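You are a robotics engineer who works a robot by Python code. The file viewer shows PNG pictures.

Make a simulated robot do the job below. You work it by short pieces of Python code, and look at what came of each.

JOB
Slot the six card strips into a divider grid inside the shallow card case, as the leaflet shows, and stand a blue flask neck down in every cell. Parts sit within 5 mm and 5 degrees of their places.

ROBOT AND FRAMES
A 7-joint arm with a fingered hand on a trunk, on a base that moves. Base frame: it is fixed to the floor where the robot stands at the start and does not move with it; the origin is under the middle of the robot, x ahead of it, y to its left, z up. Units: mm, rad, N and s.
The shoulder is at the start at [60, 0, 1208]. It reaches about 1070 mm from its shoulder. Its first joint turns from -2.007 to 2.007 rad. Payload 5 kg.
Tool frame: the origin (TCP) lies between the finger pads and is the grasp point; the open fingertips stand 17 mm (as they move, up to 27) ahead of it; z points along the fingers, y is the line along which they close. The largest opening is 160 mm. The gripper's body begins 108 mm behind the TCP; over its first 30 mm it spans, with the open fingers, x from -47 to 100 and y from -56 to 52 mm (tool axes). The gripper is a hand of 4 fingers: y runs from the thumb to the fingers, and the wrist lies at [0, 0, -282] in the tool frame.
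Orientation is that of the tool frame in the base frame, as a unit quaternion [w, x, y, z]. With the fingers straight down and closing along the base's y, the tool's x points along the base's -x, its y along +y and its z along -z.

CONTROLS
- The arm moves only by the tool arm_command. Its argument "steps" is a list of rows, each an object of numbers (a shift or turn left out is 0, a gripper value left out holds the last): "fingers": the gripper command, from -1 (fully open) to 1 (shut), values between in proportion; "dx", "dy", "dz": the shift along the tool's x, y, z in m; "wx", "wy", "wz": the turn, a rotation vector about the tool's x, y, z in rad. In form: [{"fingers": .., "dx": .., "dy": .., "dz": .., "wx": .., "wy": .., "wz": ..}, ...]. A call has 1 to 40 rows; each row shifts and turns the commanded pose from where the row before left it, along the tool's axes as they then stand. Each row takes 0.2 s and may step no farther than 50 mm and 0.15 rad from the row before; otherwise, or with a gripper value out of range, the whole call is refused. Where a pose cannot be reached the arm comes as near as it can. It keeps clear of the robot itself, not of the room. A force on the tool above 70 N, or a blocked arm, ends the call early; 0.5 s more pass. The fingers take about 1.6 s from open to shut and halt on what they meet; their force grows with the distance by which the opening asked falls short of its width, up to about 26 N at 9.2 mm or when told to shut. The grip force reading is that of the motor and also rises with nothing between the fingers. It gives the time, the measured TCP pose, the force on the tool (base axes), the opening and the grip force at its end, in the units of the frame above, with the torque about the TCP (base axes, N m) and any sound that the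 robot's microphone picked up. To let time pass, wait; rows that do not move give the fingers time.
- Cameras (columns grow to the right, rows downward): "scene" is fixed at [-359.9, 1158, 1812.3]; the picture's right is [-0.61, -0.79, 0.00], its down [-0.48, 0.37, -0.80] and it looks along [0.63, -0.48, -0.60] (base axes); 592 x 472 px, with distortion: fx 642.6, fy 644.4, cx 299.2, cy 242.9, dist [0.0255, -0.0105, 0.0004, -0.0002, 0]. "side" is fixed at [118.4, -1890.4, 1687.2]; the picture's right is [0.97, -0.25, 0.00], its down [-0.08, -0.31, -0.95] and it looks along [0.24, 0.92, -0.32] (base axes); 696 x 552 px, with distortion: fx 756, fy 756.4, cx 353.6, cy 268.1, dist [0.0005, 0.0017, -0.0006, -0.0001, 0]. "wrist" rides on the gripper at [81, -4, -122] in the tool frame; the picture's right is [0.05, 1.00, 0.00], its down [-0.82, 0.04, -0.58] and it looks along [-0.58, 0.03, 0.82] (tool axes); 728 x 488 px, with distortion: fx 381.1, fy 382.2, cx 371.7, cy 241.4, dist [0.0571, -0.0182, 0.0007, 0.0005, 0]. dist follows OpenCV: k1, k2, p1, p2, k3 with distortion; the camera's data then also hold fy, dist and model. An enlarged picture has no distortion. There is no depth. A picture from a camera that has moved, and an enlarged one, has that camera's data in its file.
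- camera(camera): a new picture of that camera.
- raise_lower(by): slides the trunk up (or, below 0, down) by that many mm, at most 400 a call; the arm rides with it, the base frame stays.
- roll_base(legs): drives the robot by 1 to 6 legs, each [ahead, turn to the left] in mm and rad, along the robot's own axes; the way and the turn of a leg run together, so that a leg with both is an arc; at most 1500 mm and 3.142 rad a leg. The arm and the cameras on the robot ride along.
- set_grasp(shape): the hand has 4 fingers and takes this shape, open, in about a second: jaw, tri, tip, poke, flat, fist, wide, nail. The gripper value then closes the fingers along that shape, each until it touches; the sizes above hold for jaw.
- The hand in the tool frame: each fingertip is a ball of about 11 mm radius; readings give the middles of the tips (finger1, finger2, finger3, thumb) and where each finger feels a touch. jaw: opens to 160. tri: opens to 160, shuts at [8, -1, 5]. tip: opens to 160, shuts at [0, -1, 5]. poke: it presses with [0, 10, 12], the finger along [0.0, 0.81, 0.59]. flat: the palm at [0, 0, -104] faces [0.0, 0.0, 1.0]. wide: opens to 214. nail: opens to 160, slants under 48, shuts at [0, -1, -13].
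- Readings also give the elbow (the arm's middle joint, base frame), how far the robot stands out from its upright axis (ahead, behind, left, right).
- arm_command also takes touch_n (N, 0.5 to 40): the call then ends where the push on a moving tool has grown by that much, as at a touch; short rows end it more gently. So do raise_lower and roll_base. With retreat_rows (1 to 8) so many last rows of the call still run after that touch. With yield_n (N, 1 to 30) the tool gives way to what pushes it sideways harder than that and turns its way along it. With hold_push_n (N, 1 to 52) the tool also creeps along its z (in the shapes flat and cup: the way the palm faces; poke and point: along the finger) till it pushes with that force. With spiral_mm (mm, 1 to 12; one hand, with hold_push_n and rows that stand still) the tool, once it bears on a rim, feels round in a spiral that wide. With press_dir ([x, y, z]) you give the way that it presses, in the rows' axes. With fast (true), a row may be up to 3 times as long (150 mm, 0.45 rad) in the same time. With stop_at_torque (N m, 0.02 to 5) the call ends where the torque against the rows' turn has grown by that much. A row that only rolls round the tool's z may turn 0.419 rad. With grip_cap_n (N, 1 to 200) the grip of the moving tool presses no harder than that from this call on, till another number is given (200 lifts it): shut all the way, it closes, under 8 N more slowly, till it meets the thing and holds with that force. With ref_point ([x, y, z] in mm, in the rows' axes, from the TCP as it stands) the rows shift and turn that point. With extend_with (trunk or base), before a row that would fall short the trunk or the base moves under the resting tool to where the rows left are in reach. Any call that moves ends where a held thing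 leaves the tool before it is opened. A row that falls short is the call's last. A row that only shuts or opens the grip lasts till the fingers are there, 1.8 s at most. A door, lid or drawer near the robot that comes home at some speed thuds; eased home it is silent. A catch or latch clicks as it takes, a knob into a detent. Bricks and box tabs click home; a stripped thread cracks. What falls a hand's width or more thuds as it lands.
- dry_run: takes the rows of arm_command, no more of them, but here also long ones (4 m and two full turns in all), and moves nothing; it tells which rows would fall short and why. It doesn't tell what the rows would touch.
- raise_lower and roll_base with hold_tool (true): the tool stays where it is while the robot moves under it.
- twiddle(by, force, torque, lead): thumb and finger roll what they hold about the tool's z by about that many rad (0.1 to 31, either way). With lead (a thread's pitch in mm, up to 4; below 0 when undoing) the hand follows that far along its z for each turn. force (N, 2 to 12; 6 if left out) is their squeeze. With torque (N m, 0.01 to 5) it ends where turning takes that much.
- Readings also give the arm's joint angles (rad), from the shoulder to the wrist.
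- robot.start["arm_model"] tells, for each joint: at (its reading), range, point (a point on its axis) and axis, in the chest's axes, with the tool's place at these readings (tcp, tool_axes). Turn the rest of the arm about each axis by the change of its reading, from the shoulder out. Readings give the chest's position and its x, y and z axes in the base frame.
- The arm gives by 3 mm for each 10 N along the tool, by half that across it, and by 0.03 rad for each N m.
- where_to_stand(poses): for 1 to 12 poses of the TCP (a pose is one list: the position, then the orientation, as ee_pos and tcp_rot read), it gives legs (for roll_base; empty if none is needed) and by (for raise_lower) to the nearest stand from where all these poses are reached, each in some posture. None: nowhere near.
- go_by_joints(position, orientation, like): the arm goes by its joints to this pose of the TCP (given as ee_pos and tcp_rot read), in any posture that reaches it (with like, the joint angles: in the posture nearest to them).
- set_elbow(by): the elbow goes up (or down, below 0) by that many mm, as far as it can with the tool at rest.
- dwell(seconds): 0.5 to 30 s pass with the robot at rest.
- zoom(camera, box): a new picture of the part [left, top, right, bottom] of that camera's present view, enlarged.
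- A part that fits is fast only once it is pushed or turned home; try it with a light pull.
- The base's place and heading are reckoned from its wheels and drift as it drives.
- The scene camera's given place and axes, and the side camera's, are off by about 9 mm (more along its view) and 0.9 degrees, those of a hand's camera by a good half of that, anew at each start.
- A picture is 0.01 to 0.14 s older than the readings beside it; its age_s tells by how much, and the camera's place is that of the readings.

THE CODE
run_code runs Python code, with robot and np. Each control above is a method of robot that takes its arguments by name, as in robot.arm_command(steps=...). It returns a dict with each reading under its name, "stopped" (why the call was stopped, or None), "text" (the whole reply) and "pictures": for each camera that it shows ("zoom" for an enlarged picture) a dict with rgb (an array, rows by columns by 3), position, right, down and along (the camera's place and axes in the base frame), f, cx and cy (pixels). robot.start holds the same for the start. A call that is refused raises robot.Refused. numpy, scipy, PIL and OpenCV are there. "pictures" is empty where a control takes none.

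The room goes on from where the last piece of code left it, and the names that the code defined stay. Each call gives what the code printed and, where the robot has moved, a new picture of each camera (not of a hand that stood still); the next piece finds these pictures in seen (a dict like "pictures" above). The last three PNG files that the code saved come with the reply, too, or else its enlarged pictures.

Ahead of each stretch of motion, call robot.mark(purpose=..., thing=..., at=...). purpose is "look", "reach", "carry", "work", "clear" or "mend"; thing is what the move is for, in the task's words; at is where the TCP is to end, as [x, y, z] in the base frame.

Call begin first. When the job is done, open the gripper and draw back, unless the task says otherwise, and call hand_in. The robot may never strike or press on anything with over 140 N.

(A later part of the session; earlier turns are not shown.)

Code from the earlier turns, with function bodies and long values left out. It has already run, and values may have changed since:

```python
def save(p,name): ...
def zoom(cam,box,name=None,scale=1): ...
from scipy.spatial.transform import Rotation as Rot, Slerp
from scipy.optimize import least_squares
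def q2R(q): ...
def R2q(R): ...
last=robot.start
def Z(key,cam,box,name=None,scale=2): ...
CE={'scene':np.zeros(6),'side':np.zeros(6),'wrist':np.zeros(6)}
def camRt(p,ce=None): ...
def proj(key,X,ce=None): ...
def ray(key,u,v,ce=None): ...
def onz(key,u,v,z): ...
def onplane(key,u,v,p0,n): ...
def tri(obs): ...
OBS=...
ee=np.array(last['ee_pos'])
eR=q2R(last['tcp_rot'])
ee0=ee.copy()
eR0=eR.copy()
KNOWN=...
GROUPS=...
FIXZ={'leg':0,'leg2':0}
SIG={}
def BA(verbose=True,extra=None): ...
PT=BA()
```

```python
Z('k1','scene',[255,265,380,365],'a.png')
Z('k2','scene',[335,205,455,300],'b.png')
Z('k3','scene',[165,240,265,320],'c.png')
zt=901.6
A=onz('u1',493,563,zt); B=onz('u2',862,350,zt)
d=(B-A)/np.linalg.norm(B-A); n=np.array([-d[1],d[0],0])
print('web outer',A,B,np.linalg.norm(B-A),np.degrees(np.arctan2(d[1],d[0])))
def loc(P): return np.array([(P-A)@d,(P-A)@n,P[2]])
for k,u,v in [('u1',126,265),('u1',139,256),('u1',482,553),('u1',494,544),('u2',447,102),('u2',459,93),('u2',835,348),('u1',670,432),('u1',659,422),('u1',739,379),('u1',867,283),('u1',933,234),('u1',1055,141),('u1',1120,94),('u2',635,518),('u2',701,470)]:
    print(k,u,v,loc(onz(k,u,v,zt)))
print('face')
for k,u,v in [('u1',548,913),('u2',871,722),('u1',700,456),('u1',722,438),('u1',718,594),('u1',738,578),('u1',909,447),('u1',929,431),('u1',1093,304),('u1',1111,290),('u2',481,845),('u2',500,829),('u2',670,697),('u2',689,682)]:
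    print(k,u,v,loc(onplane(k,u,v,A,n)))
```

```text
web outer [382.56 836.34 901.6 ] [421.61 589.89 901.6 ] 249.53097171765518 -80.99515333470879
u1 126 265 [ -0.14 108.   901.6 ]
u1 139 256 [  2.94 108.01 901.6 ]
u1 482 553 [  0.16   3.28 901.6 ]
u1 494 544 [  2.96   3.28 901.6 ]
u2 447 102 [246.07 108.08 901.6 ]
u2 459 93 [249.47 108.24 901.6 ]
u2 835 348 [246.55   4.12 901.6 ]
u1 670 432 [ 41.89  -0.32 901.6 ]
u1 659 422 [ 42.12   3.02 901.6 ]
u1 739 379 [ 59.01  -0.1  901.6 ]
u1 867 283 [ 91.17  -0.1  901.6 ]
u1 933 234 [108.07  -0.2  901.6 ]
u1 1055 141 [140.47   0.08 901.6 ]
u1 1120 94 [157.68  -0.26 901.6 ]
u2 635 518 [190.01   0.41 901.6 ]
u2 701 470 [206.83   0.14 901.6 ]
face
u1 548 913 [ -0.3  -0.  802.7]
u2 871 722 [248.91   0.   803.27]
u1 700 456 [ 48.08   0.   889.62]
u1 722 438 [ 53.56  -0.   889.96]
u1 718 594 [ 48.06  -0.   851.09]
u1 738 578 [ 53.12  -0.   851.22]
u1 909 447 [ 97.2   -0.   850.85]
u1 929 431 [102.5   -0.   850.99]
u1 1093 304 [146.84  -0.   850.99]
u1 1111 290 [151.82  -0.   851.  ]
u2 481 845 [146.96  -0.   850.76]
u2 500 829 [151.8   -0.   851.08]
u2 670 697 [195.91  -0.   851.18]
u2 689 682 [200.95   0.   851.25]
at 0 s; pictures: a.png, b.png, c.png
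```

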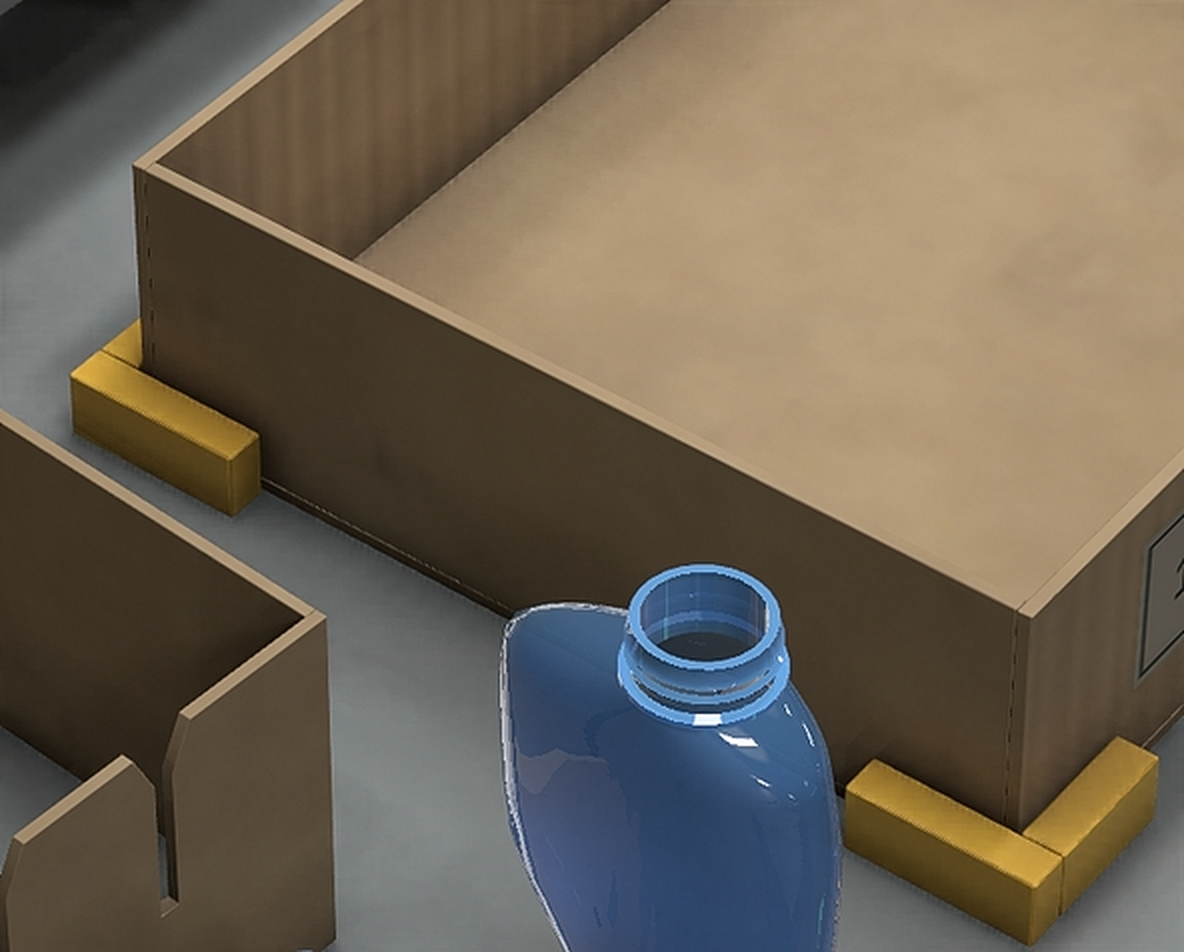

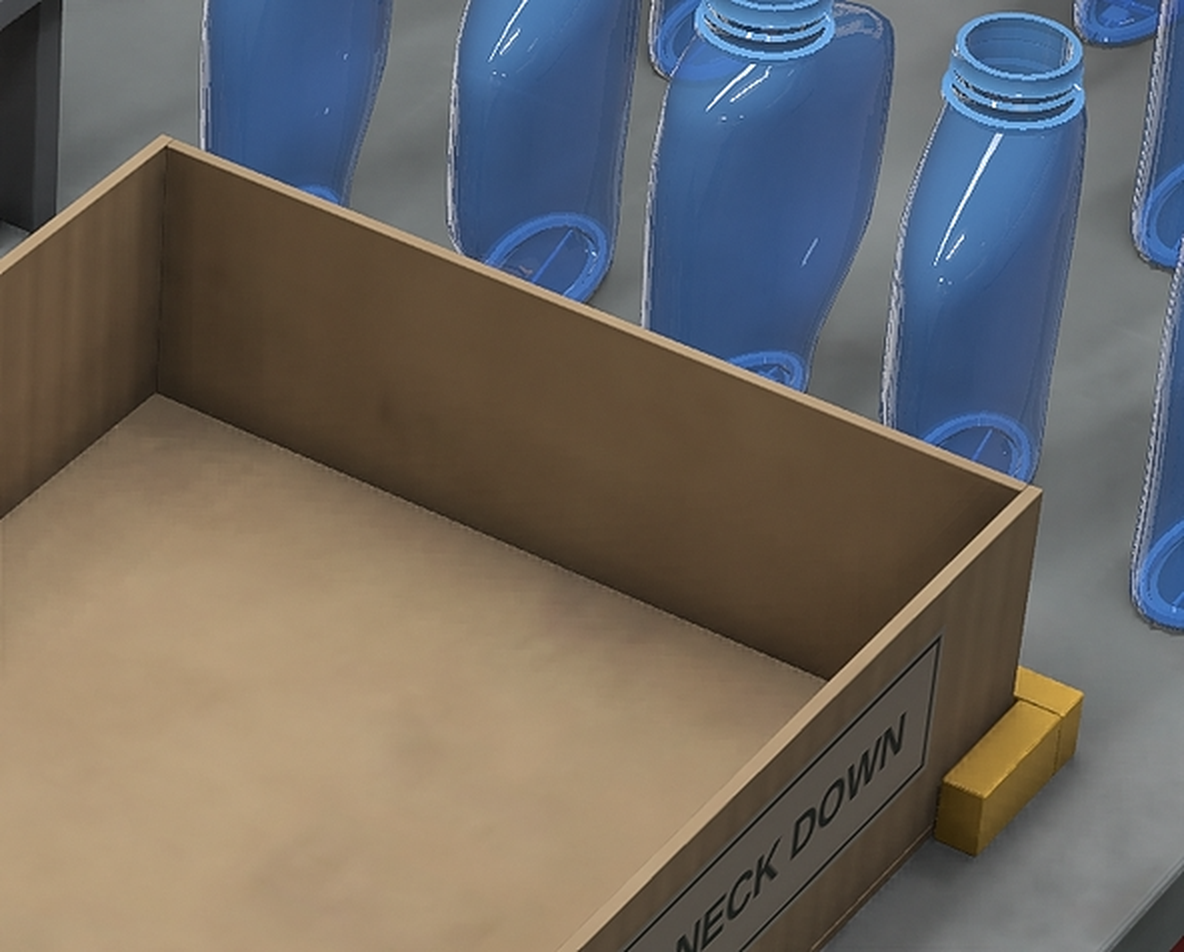

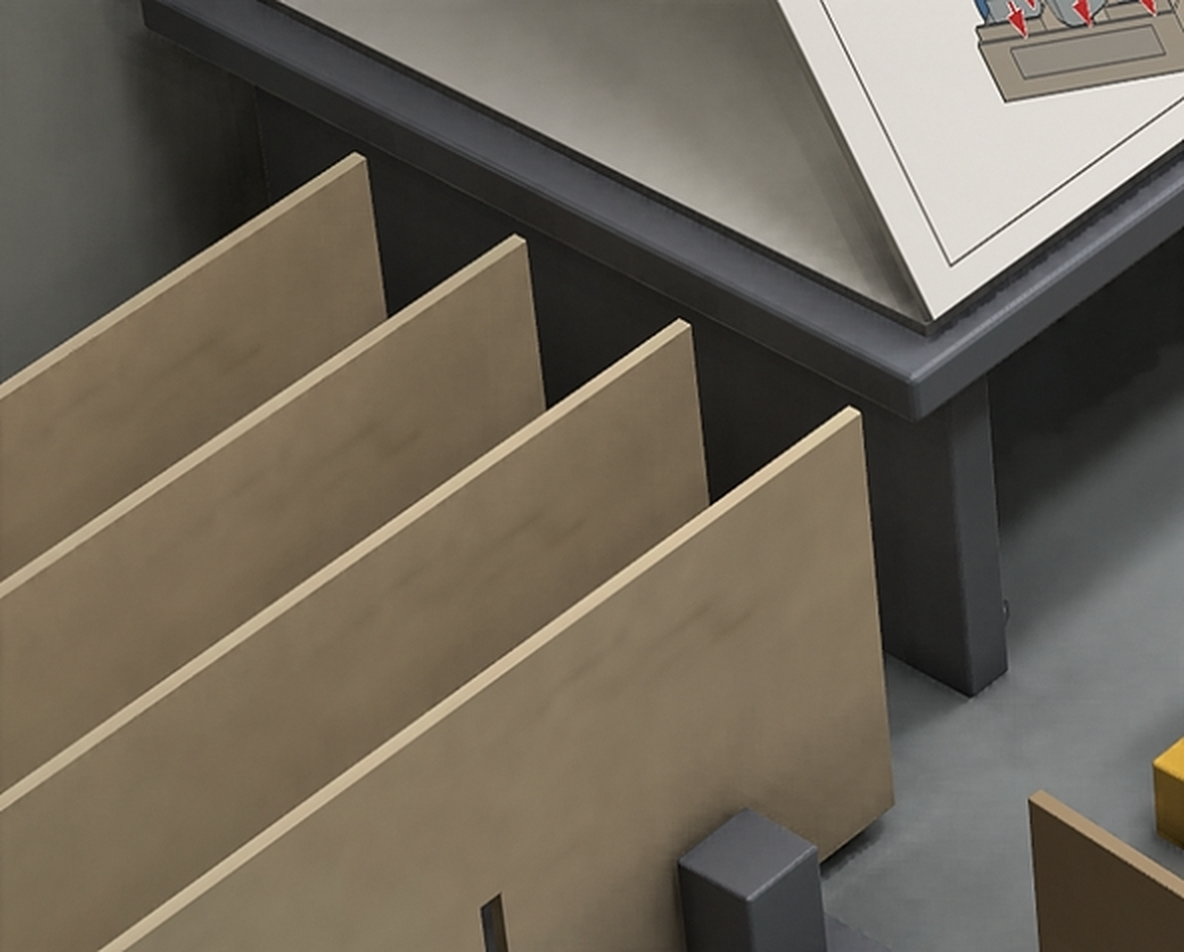

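```python
zc=886.75
co={'BL':onz('k1',133,166,zc),'FL':onz('k1',1029,618,zc),'BR':onz('k2',165,134,zc),'FR':onz('k2',1043,491,zc)}
ci={'BL':onz('k1',158,163,zc),'FL':onz('k1',1028,598,zc),'BR':onz('k2',167,148,zc),'FR':onz('k2',1020,490,zc)}
for cc in (co,ci):
    print(cc)
    print([np.linalg.norm(cc[a]-cc[b]).round(1) for a,b in [('BL','FL'),('BR','FR'),('BL','BR'),('FL','FR')]],[np.degrees(np.arctan2(*(cc[a]-cc[b])[[1,0]])).round(2) for a,b in [('BL','FL'),('BR','FR'),('BL','BR'),('FL','FR')]],sum(cc.values())/4)
th=np.radians(13.5); C0=sum(co.values())/4; C0[2]=0
RC=Rot.from_rotvec([0,0,th]).as_matrix()
def toC(P): return (np.asarray(P,float)-C0)@RC
def frC(P): return np.asarray(P,float)@RC.T+C0
print('floor',toC(onplane('k2',157,393,ci['BR'],RC[:,0])))
zs=907.9
L=[onz('u3',u,v,zs) for u,v in [(545,521),(396,420),(254,323),(117,228)]]
Rr=[onz('k3',u,v,zs) for u,v in [(861,413),(691,326),(526,241),(366,158)]]
for a,b in zip(L,Rr): print(toC(a),toC(b),np.linalg.norm(a-b),np.degrees(np.arctan2(*(a-b)[[1,0]])))
A=L[0];d=(Rr[0]-A)/np.linalg.norm(Rr[0]-A); n=np.array([-d[1],d[0],0])
for k,u,v in [('u3',625,868),('k3',894,803),('u3',976,399),('u3',996,384),('u3',1000,538),('u3',989,585),('u3',1046,539),('k3',481,908),('k3',500,893)]:
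    print(k,u,v,loc(onplane(k,u,v,A,n)))
print('thk',loc(onz('u3',533,512,zs)))
print('U right',[toC(onz('z7',u,v,901.6)) for u,v in [(1293,412),(1123,449),(1014,268),(853,297)]])
print('U left',toC(onz('u1',493,563,zt)),toC(onz('u2',862,350,zt)))
for n_ in PT: print(n_,toC(PT[n_]))
```

```text
{'BL': array([588.34, 521.32, 886.75]), 'FL': array([337.04, 461.04, 886.75]), 'BR': array([665.84, 197.86, 886.75]), 'FR': array([413.6 , 138.51, 886.75])}
[np.float64(258.4), np.float64(259.1), np.float64(332.6), np.float64(331.5)] [np.float64(13.49), np.float64(13.24), np.float64(103.47), np.float64(103.35)] [501.21 329.68 886.75]
{'BL': array([585.45, 515.96, 886.75]), 'FL': array([341.85, 456.88, 886.75]), 'BR': array([660.55, 201.93, 886.75]), 'FR': array([417.4 , 142.51, 886.75])}
[np.float64(250.7), np.float64(250.3), np.float64(322.9), np.float64(323.3)] [np.float64(13.63), np.float64(13.73), np.float64(103.45), np.float64(103.51)] [501.31 329.32 886.75]
floor [ 125.11 -161.5   807.16]
[185.57 529.47 907.9 ] [185.63 208.01 907.9 ] 321.45772010891864 103.50966069050276
[230.75 529.61 907.9 ] [230.41 208.07 907.9 ] 321.54481443096057 103.4403965159573
[275.53 529.62 907.9 ] [275.36 207.99 907.9 ] 321.6263247097065 103.46995502220246
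[320.64 529.37 907.9 ] [320.44 207.78 907.9 ] 321.5854665014952 103.46609075664928
u3 625 868 [ -0.79   0.   809.43]
k3 894 803 [321.06   0.   809.14]
u3 976 399 [103.15  -0.   859.76]
u3 996 384 [108.73   0.   859.73]
u3 1000 538 [102.78   0.   819.16]
u3 989 585 [ 97.89   0.   809.07]
u3 1046 539 [114.28   0.   809.46]
k3 481 908 [212.53   0.   859.41]
k3 500 893 [217.53   0.   859.55]
thk [  0.14   3.76 907.9 ]
U right [array([ 383.16, -553.07,  901.6 ]), array([ 276.88, -551.23,  901.6 ]), array([ 382.24, -306.84,  901.6 ]), array([ 276.92, -302.42,  901.6 ])]
U left [  2.9  520.36 901.6 ] [-16.65 271.59 901.6 ]
Fa [ 195.48 -514.18  941.61]
Fb [ 170.7  -431.96  941.62]
Fc [  99.89 -417.99  941.68]
Fd [ 140.91 -242.94  941.64]
Fe [  75.38 -275.06  941.64]
Ff [   2.15 -251.77  941.64]
Fg [ -64.79 -261.42  941.68]
Fh [-134.03 -270.72  941.69]
Fi [-137.71 -407.44  941.71]
Fj [ -56.16 -416.97  941.68]
Fk [  11.09 -508.99  941.65]
Fl [-102.58 -526.89  941.69]
Fm [-105.11  255.52  941.7 ]
Fn [-103.99  398.98  941.72]
Fo [-108.28  480.12  941.71]
cBL [129.41 165.65 886.81]
cFL [-127.83  165.32  886.73]
cFR [-128.23 -166.38  886.64]
tFR [-183.05 -586.5   801.13]
uR_c1 [ 382.78 -553.27  901.64]
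uR_e1 [ 276.03 -552.39  901.71]
uL_c1 [  3.56 519.46 901.6 ]
uL_e1 [111.06 509.6  901.57]
uL_c2 [-15.47 271.56 901.61]
s4_l [323.11 528.01 907.85]
s1_r [188.42 207.7  907.93]
leg [-162.56 -549.41    0.28]
leg2 [ -171.21 -1152.62    -0.07]
lfBR [ 195.66 -242.98  906.6 ]
lfBL [195.21 176.81 906.72]
lfI [ 328.88 -233.25 1139.54]
lfJ [ 329.74  167.16 1139.62]
at 0 s; pictures: none, as the robot has not moved
```

```python
Z('f1','side',[385,290,501,392],'a.png')
Z('f2','side',[300,305,416,420],'b.png')
Z('f3','scene',[215,318,355,470],'c.png')
```

```text
at 0 s; pictures: a.png, b.png, c.png
```

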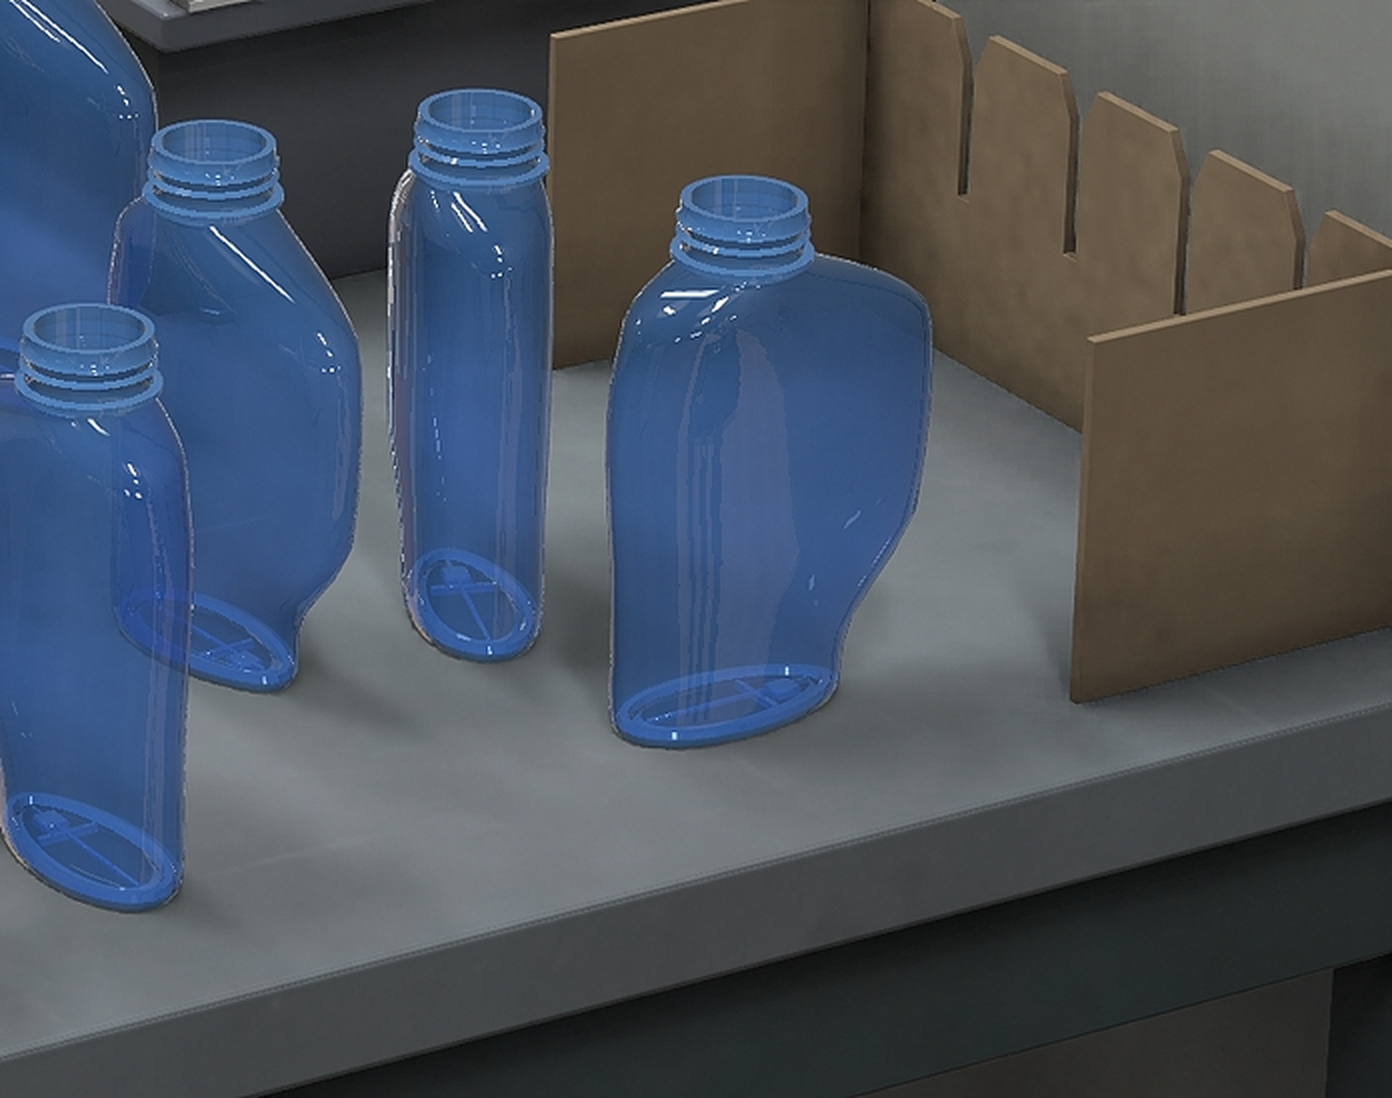

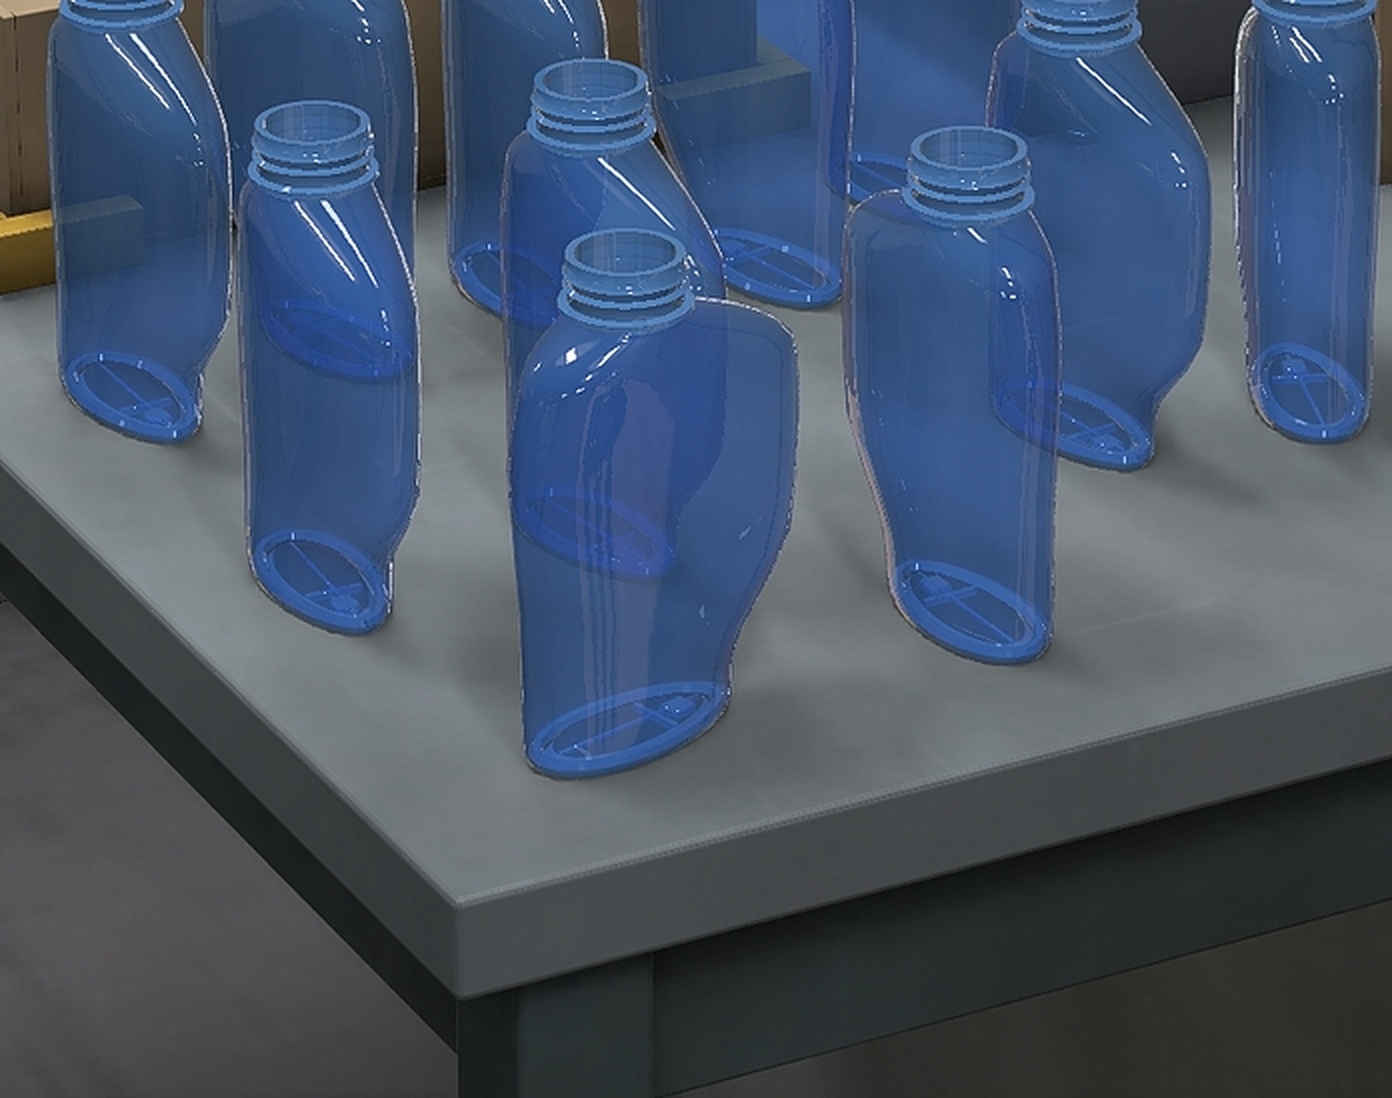

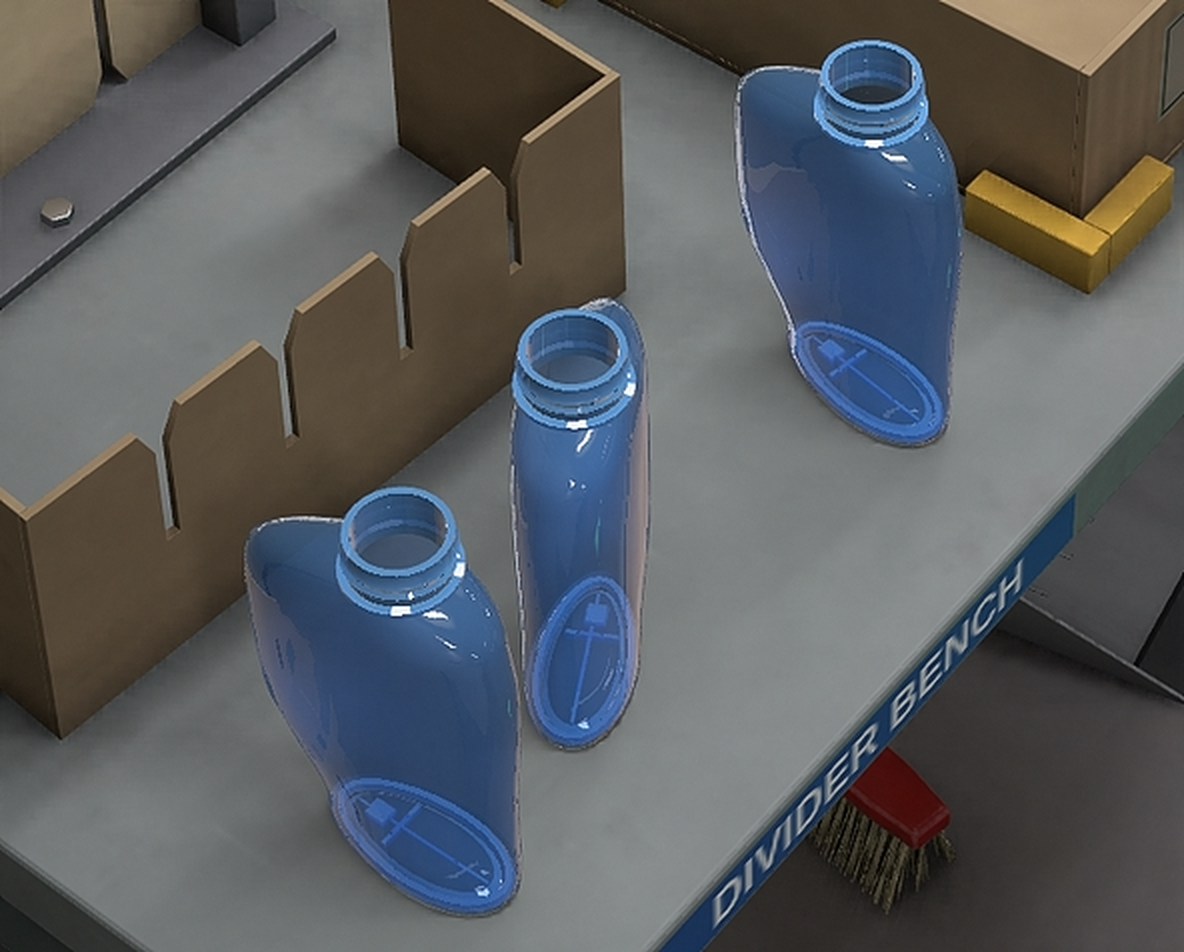

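```python
ZT=802.0
ends={'a':('f1',(640,719),(812,683)),'b':('f1',(490,645),(450,563)),'c':('f1',(140,606),(268,672)),'k':('f2',(1028,642),(918,575)),'l':('f2',(553,754),(700,697)),'i':('f2',(288,545),(358,615)),'h':('f2',(92,367),(168,426)),
'm':('f3',(915,418),(822,343)),'n':('f3',(574,722),(600,595)),'o':('f3',(482,888),(368,802))}
for c,(k,p0,p1) in ends.items():
    a=onz(k,*p0,ZT+4); b=onz(k,*p1,ZT+4); v=toC(b)-toC(a)
    print(c,np.degrees(np.arctan2(v[1],v[0])).round(1),np.linalg.norm(v).round(1),toC((a+b)/2)-toC(PT['F'+c]))
a=onz('f1',640,719,ZT+4); b=onz('f1',812,683,ZT+4); d=(b-a)/np.linalg.norm(b-a); n=np.array([-d[1],d[0],0]); A=PT['Fa'].copy()
for u,v in [(610,725),(610,650),(607,550),(607,450),(612,370),(625,315),(645,283),(672,262),(680,200),(809,196),(816,252),(860,262),(900,280),(925,298),(933,330),(930,420),(917,510),(890,560),(855,610),(842,650),(838,685)]:
    P=onplane('f1',u,v,A,n); print((u,v),round((P-A)@d,1),round(P[2]-ZT,1))
# thickness from n
for k,pts,F in [('f3',[(510,480),(650,470)],'Fn'),('w1',[(272,450),(385,470)],'Fl')]:
    pass
P1=onz('f3',341,531,941.7);P2=onz('f3',457,531,941.7);print('neck',np.linalg.norm(P1-P2))
P1=onz('f3',336,570,941.7-16);P2=onz('f3',467,568,941.7-16);print('collar',np.linalg.norm(P1-P2))
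P1=onz('f3',526,660,ZT+5);P2=onz('f3',638,668,ZT+5);print('base thk',np.linalg.norm(P1-P2))
P1=onz('f3',510,470,ZT+90);P2=onz('f3',650,480,ZT+90);print('mid thk',np.linalg.norm(P1-P2))
```

```text
a -3.5 50.3 [  -1.79   -2.83 -135.61]
b 69.1 51.6 [  -2.27   -4.09 -135.62]
c -80.6 51.2 [  -3.45   -3.65 -135.68]
k 96.7 50.6 [  -0.01   -3.61 -135.65]
l 12.0 50.7 [  -2.11   -2.49 -135.69]
i -91.8 49.2 [  -1.09   -3.68 -135.71]
h -86.5 48.9 [  -2.93   -2.63 -135.69]
m -10.1 44.3 [  -2.19    1.83 -135.7 ]
n -60.1 48.6 [  -1.55    2.33 -135.72]
o -2.4 46.3 [  -2.4     2.99 -135.71]
(610, 725) -33.7 2.5
(610, 650) -34.4 23.3
(607, 550) -36.1 51.1
(607, 450) -36.9 78.4
(612, 370) -36.2 99.9
(625, 315) -32.9 114.0
(645, 283) -27.4 121.7
(672, 262) -19.9 126.0
(680, 200) -18.2 142.2
(809, 196) 19.1 137.0
(816, 252) 21.7 121.4
(860, 262) 34.8 116.5
(900, 280) 46.8 109.5
(925, 298) 54.4 103.3
(933, 330) 57.2 94.1
(930, 420) 57.4 69.3
(917, 510) 54.7 45.0
(890, 560) 47.2 32.5
(855, 610) 37.4 20.4
(842, 650) 34.0 9.9
(838, 685) 33.2 0.3
neck 31.938202355788516
collar 36.33393974299197
base thk 34.594863564975256
mid thk 41.56506202761577
at 0 s; pictures: none, as the robot has not moved
```

```python
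import time
AM=robot.start['arm_model']
AX=np.array(AM['axis']); AX/=np.linalg.norm(AX,axis=1)[:,None]; PNT=np.array(AM['point']); Q0=np.array(AM['at']); RNG=np.array(AM['range'])
TCP0=np.array(AM['tcp']); TA0=np.array(AM['tool_axes']).T
def rod(a,t):
    K=np.array([[0,-a[2],a[1]],[a[2],0,-a[0]],[-a[1],a[0],0]]); return np.eye(3)+np.sin(t)*K+(1-np.cos(t))*K@K
def fk(q):
    R=np.eye(3);t=np.zeros(3);axs=[];pts=[]
    for i in range(7):
        axs.append(R@AX[i]);pts.append(R@PNT[i]+t)
        Ri=rod(AX[i],q[i]-Q0[i]); t=t+R@(PNT[i]-Ri@PNT[i]); R=R@Ri
    return R@TCP0+t,R@TA0,np.array(axs),np.array(pts)
def ik(p,R,q,it=60,qref=None):
    q=np.array(q,float)
    for _ in range(it):
        pp,RR,ax,pt=fk(q)
        e=np.r_[(p-pp)/300,Rot.from_matrix(R@RR.T).as_rotvec()]
        if np.linalg.norm(e)<1e-4: break
        J=np.vstack([np.cross(ax,pp-pt).T/300,ax.T])
        dq=J.T@np.linalg.solve(J@J.T+1e-3*np.eye(6),e)
        m=np.abs(dq).max()
        if m>0.4: dq*=0.4/m
        q=np.clip(q+dq,RNG[:,0],RNG[:,1])
    return q,np.linalg.norm(e)
print(toC([0,0,0]),toC([60,0,0]))
Z('r1','side',[40,140,260,420],'a.png',1.5)
print(robot.where_to_stand(poses=[list(frC([381,-428,890]))+R2q(RC@np.array([[0,1,0],[1,0,0],[0,0,-1.]])),list(frC([322,369,895]))+R2q(RC@np.array([[0,1,0],[1,0,0],[0,0,-1.]])),list(frC([0,54,890]))+R2q(RC@np.diag([-1,1,-1.]))])['text'])
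```

```text
[-564.32 -203.57    0.  ] [-505.98 -217.57    0.  ]
legs: [[0.0, 0.785], [318.2, 0.0], [0.0, -1.047]]
by: 100.0
at 0 s; pictures: scene, wrist, side, a.png
```

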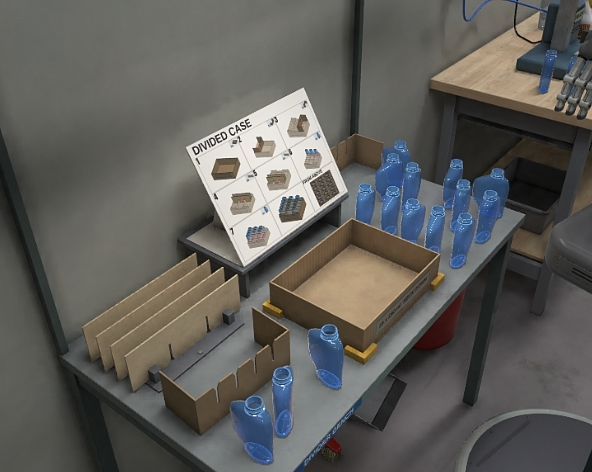

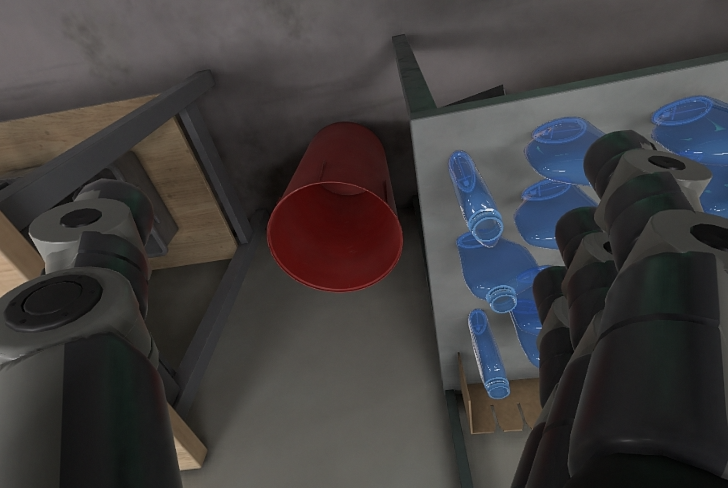

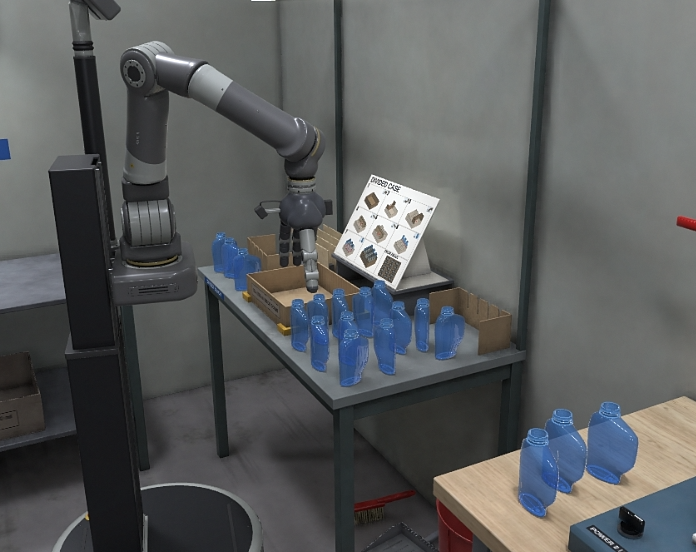

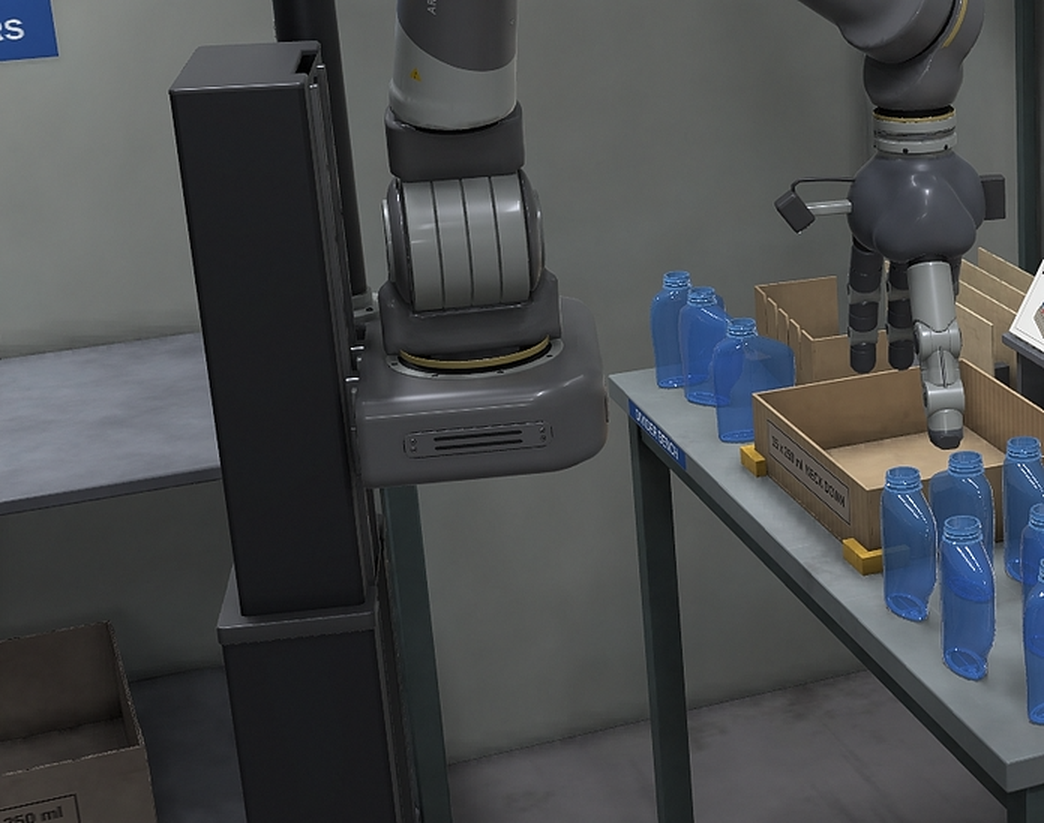

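```python
print('pan',toC(onz('h3',335,795,3)),toC(onz('h3',258,748,20)),toC(onz('f3',1184,700,3)),toC(onz('w1',503,107,3)),toC(onz('h2',1103,995,3)))
print('brush',toC(onz('f3',890,910,0)),toC(onz('f3',950,855,0)),toC(onz('h2',870,950,0)),toC(onz('h2',1015,922,0)))
print('bucket',toC(onz('w0',685,240,0)),toC(onz('h3',440,648,0)))
print('chest',onplane('r1',368,487,[0,-130,0],[0,1,0]),onplane('r1',590,462,[0,-130,0],[0,1,0]),onplane('r1',608,420,[0,0,0],[0,1,0]))
Z('r2','scene',[290,330,592,472],'a.png',1.5)
```

```text
pan [  74.91 -497.34    3.  ] [ 147.54 -489.02   20.  ] [  43.89 -260.15    3.  ] [  32.72 -261.58    3.  ] [ 242.64 -223.73    3.  ]
brush [ 93.83 -56.09   0.  ] [  88.58 -102.69    0.  ] [ 125.37 -101.73   -0.  ] [ 230.59 -122.85    0.  ]
bucket [  55.37 -779.99    0.  ] [  90.48 -708.46   -0.  ]
chest [ -29.71 -130.   1038.32] [ 146.34 -130.   1042.27] [ 166.99    0.   1031.97]
at 0 s; pictures: a.png
```

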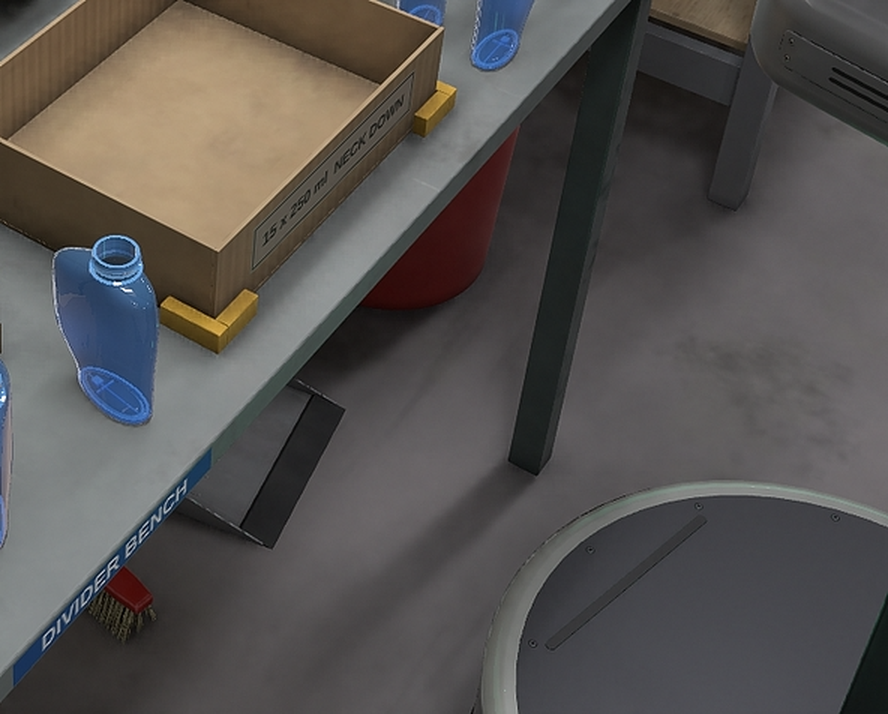

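```python
def drive_sim(x,y,h,legs):
    for s,t in legs:
        if abs(t)<1e-6: x+=s*np.cos(h); y+=s*np.sin(h)
        else:
            r=s/t; x+=r*(np.sin(h+t)-np.sin(h)); y-=r*(np.cos(h+t)-np.cos(h)); h+=t
    return np.array([x,y,h])
def scurve(start,goal):
    def f(v): 
        e=drive_sim(*start,[(v[0],v[1]),(v[0],v[2])])-goal; return e*[1,1,300]
    dx=np.array(goal[:2])-start[:2]; dirn=np.arctan2(dx[1],dx[0])
    s=least_squares(f,[np.linalg.norm(dx)/2,2*(dirn-start[2]),-2*(dirn-goal[2])]).x
    return [[float(s[0]),float(s[1])],[float(s[0]),float(s[2])]]
goal=np.r_[frC([-350,-55,0])[:2],th]
legs=scurve(np.array(last['robot x, y, heading']),goal); print(legs)
for f_ in np.linspace(0,1,6):
    P=drive_sim(0,0,0,[(legs[0][0]*f_,legs[0][1]*f_)]); P2=drive_sim(0,0,0,[legs[0],(legs[1][0]*f_,legs[1][1]*f_)])
    print([toC([Q[0]+388*np.cos(Q[2])+339*np.sin(Q[2]),Q[1]+388*np.sin(Q[2])-339*np.cos(Q[2]),0])[:2] for Q in (P,P2)])
hand_end=[goal[0]+388*np.cos(th)+339*np.sin(th),goal[1]+388*np.sin(th)-339*np.cos(th),1156]
robot.mark(purpose='reach',thing='left U-shaped card strip',at=[float(v) for v in hand_end])
last=robot.roll_base(legs=legs); print(last['text'])
```

```text
[[142.88452401656903, 1.5537886997895567], [142.88452401656903, -1.3201692507703222]]
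[array([-266.18, -623.78]), array([-28.6 , 153.82])]
[array([-123.6 , -514.77]), array([43.29, 59.17])]
[array([ -21.18, -367.38]), array([ 87.99, -50.95])]
[array([  31.27, -195.73]), array([ 102.4 , -168.92])]
[array([ 28.71, -16.27]), array([  85.52, -286.57])]
[array([-28.6 , 153.82]), array([  38.52, -395.73])]
time: 7.6
ee_pos: [637.7, -26.3, 1154.5]
tcp_rot: [-0.001, -0.131, 0.991, -0.001]
force: [-0.5, 0.2, -0.3]
moment: [0.02, -0.02, 0.04]
opening: 160.0
grip_force: 0.0
shape: jaw
fingertips: [[30.1, 89.8, 6.3], [0.6, 90.2, 5.9], [-29.6, 90.5, 6.0], [0.2, -92.3, 4.3]]
joint angles: [1.491, 0.227, 0.782, 1.881, -0.543, 1.3, -2.573]
elbow: [296.3, 114.7, 1581.9]
trunk travel left (down, up): [-817.0, 173.0]
robot x, y, heading: [176.0, 201.5, 0.267]
stands out: [454.0, 302.0, 345.0, 446.0]
chest position: [173.7, 198.6, 1208.1]
chest axes: [[0.9656, 0.2601, 0.0002], [-0.2601, 0.9656, 0.0], [-0.0002, 0.0, 1.0]]
at 8 s; pictures: scene, wrist, side
```

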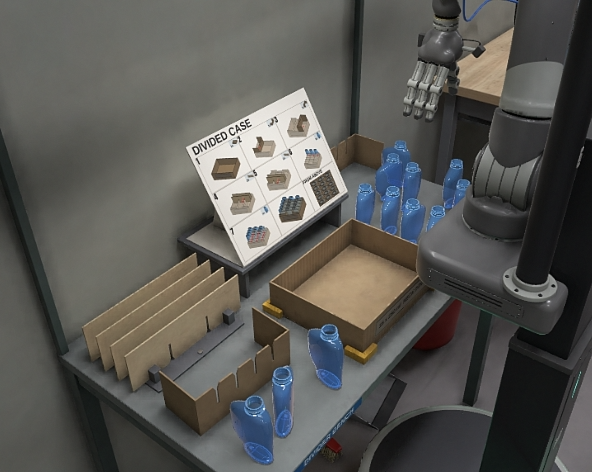

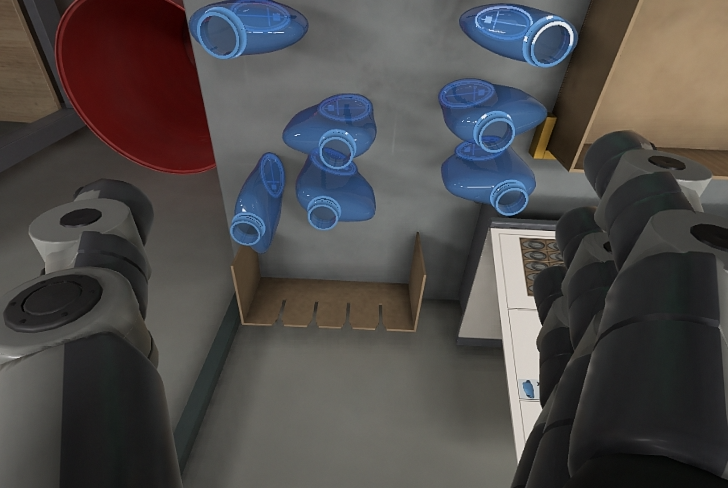

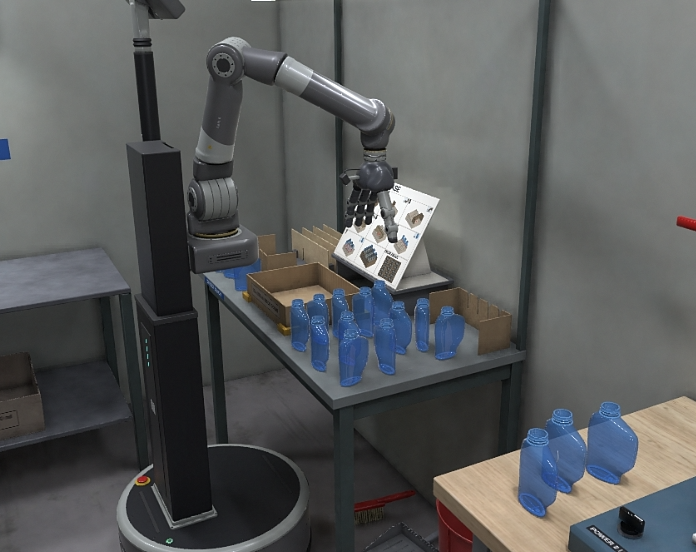

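```python
Z('w3','wrist',[180,0,420,260],'a.png',1.5)
Z('w4','wrist',[400,0,640,240],'b.png',1.5)
Z('w5','wrist',[220,215,440,345],'c.png',1.5)
```

```text
at 8 s; pictures: a.png, b.png, c.png
```

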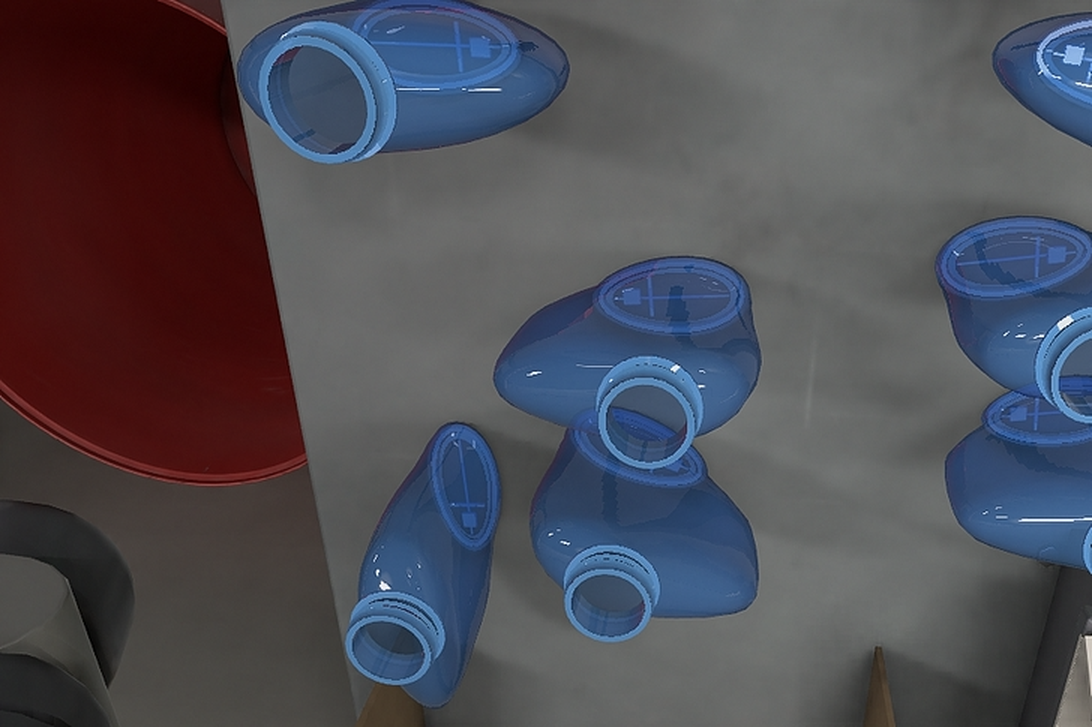

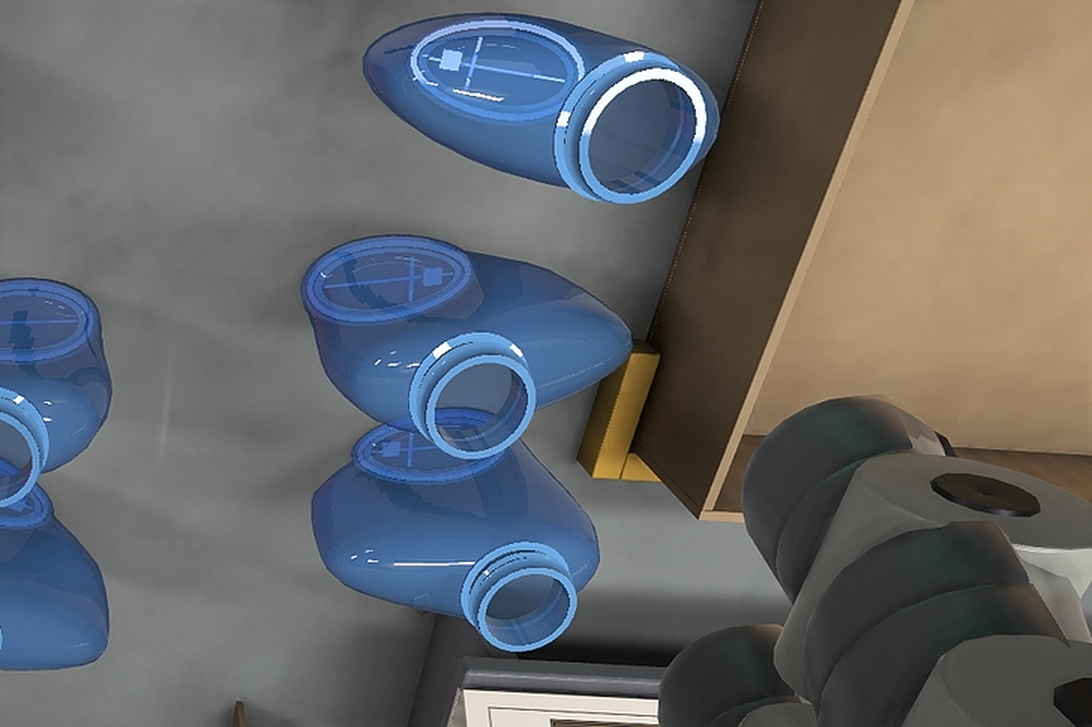

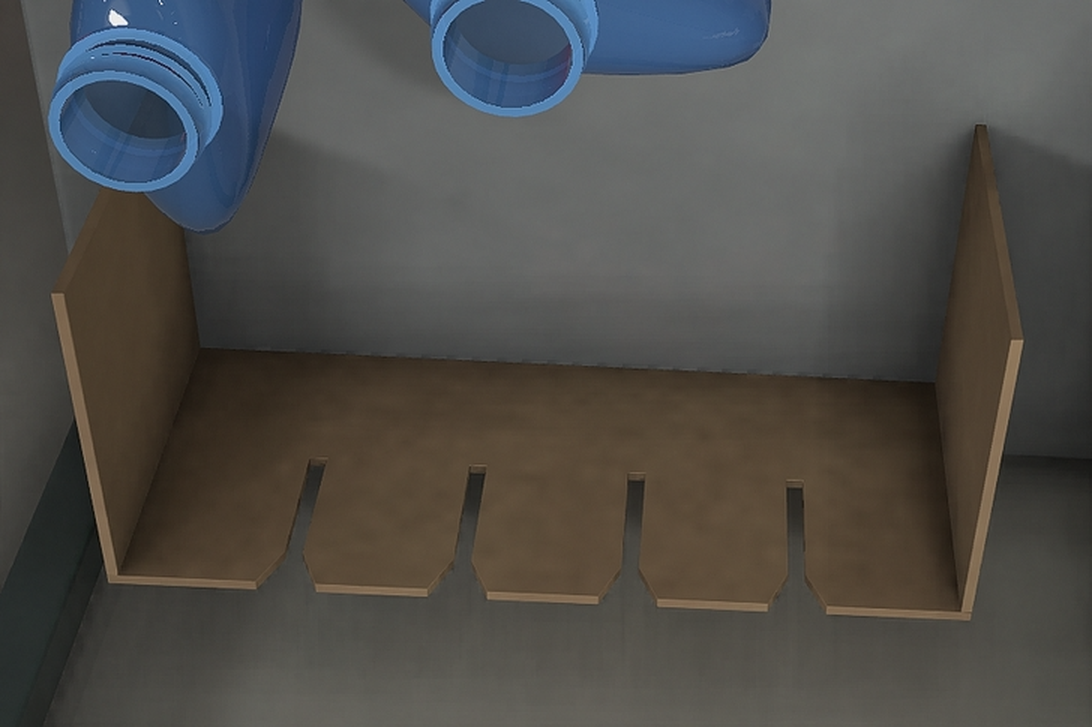

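```python
Z('h4','scene',[385,30,495,125],'a.png',1.5)
Z('h5','side',[320,150,436,250],'b.png',1.5)
ee=np.array(last['ee_pos']);eR=q2R(last['tcp_rot'])
for t in last['fingertips']: print(proj('h4',ee+eR@np.array(t)),proj('h5',ee+eR@np.array(t)))
```

```text
[317.58 674.06] [281.41 600.62]
[234.77 650.91] [358.16 587.5 ]
[151.58 628.98] [435.84 575.78]
[490.08 461.47] [648.86 713.74]
at 8 s; pictures: a.png, b.png
```

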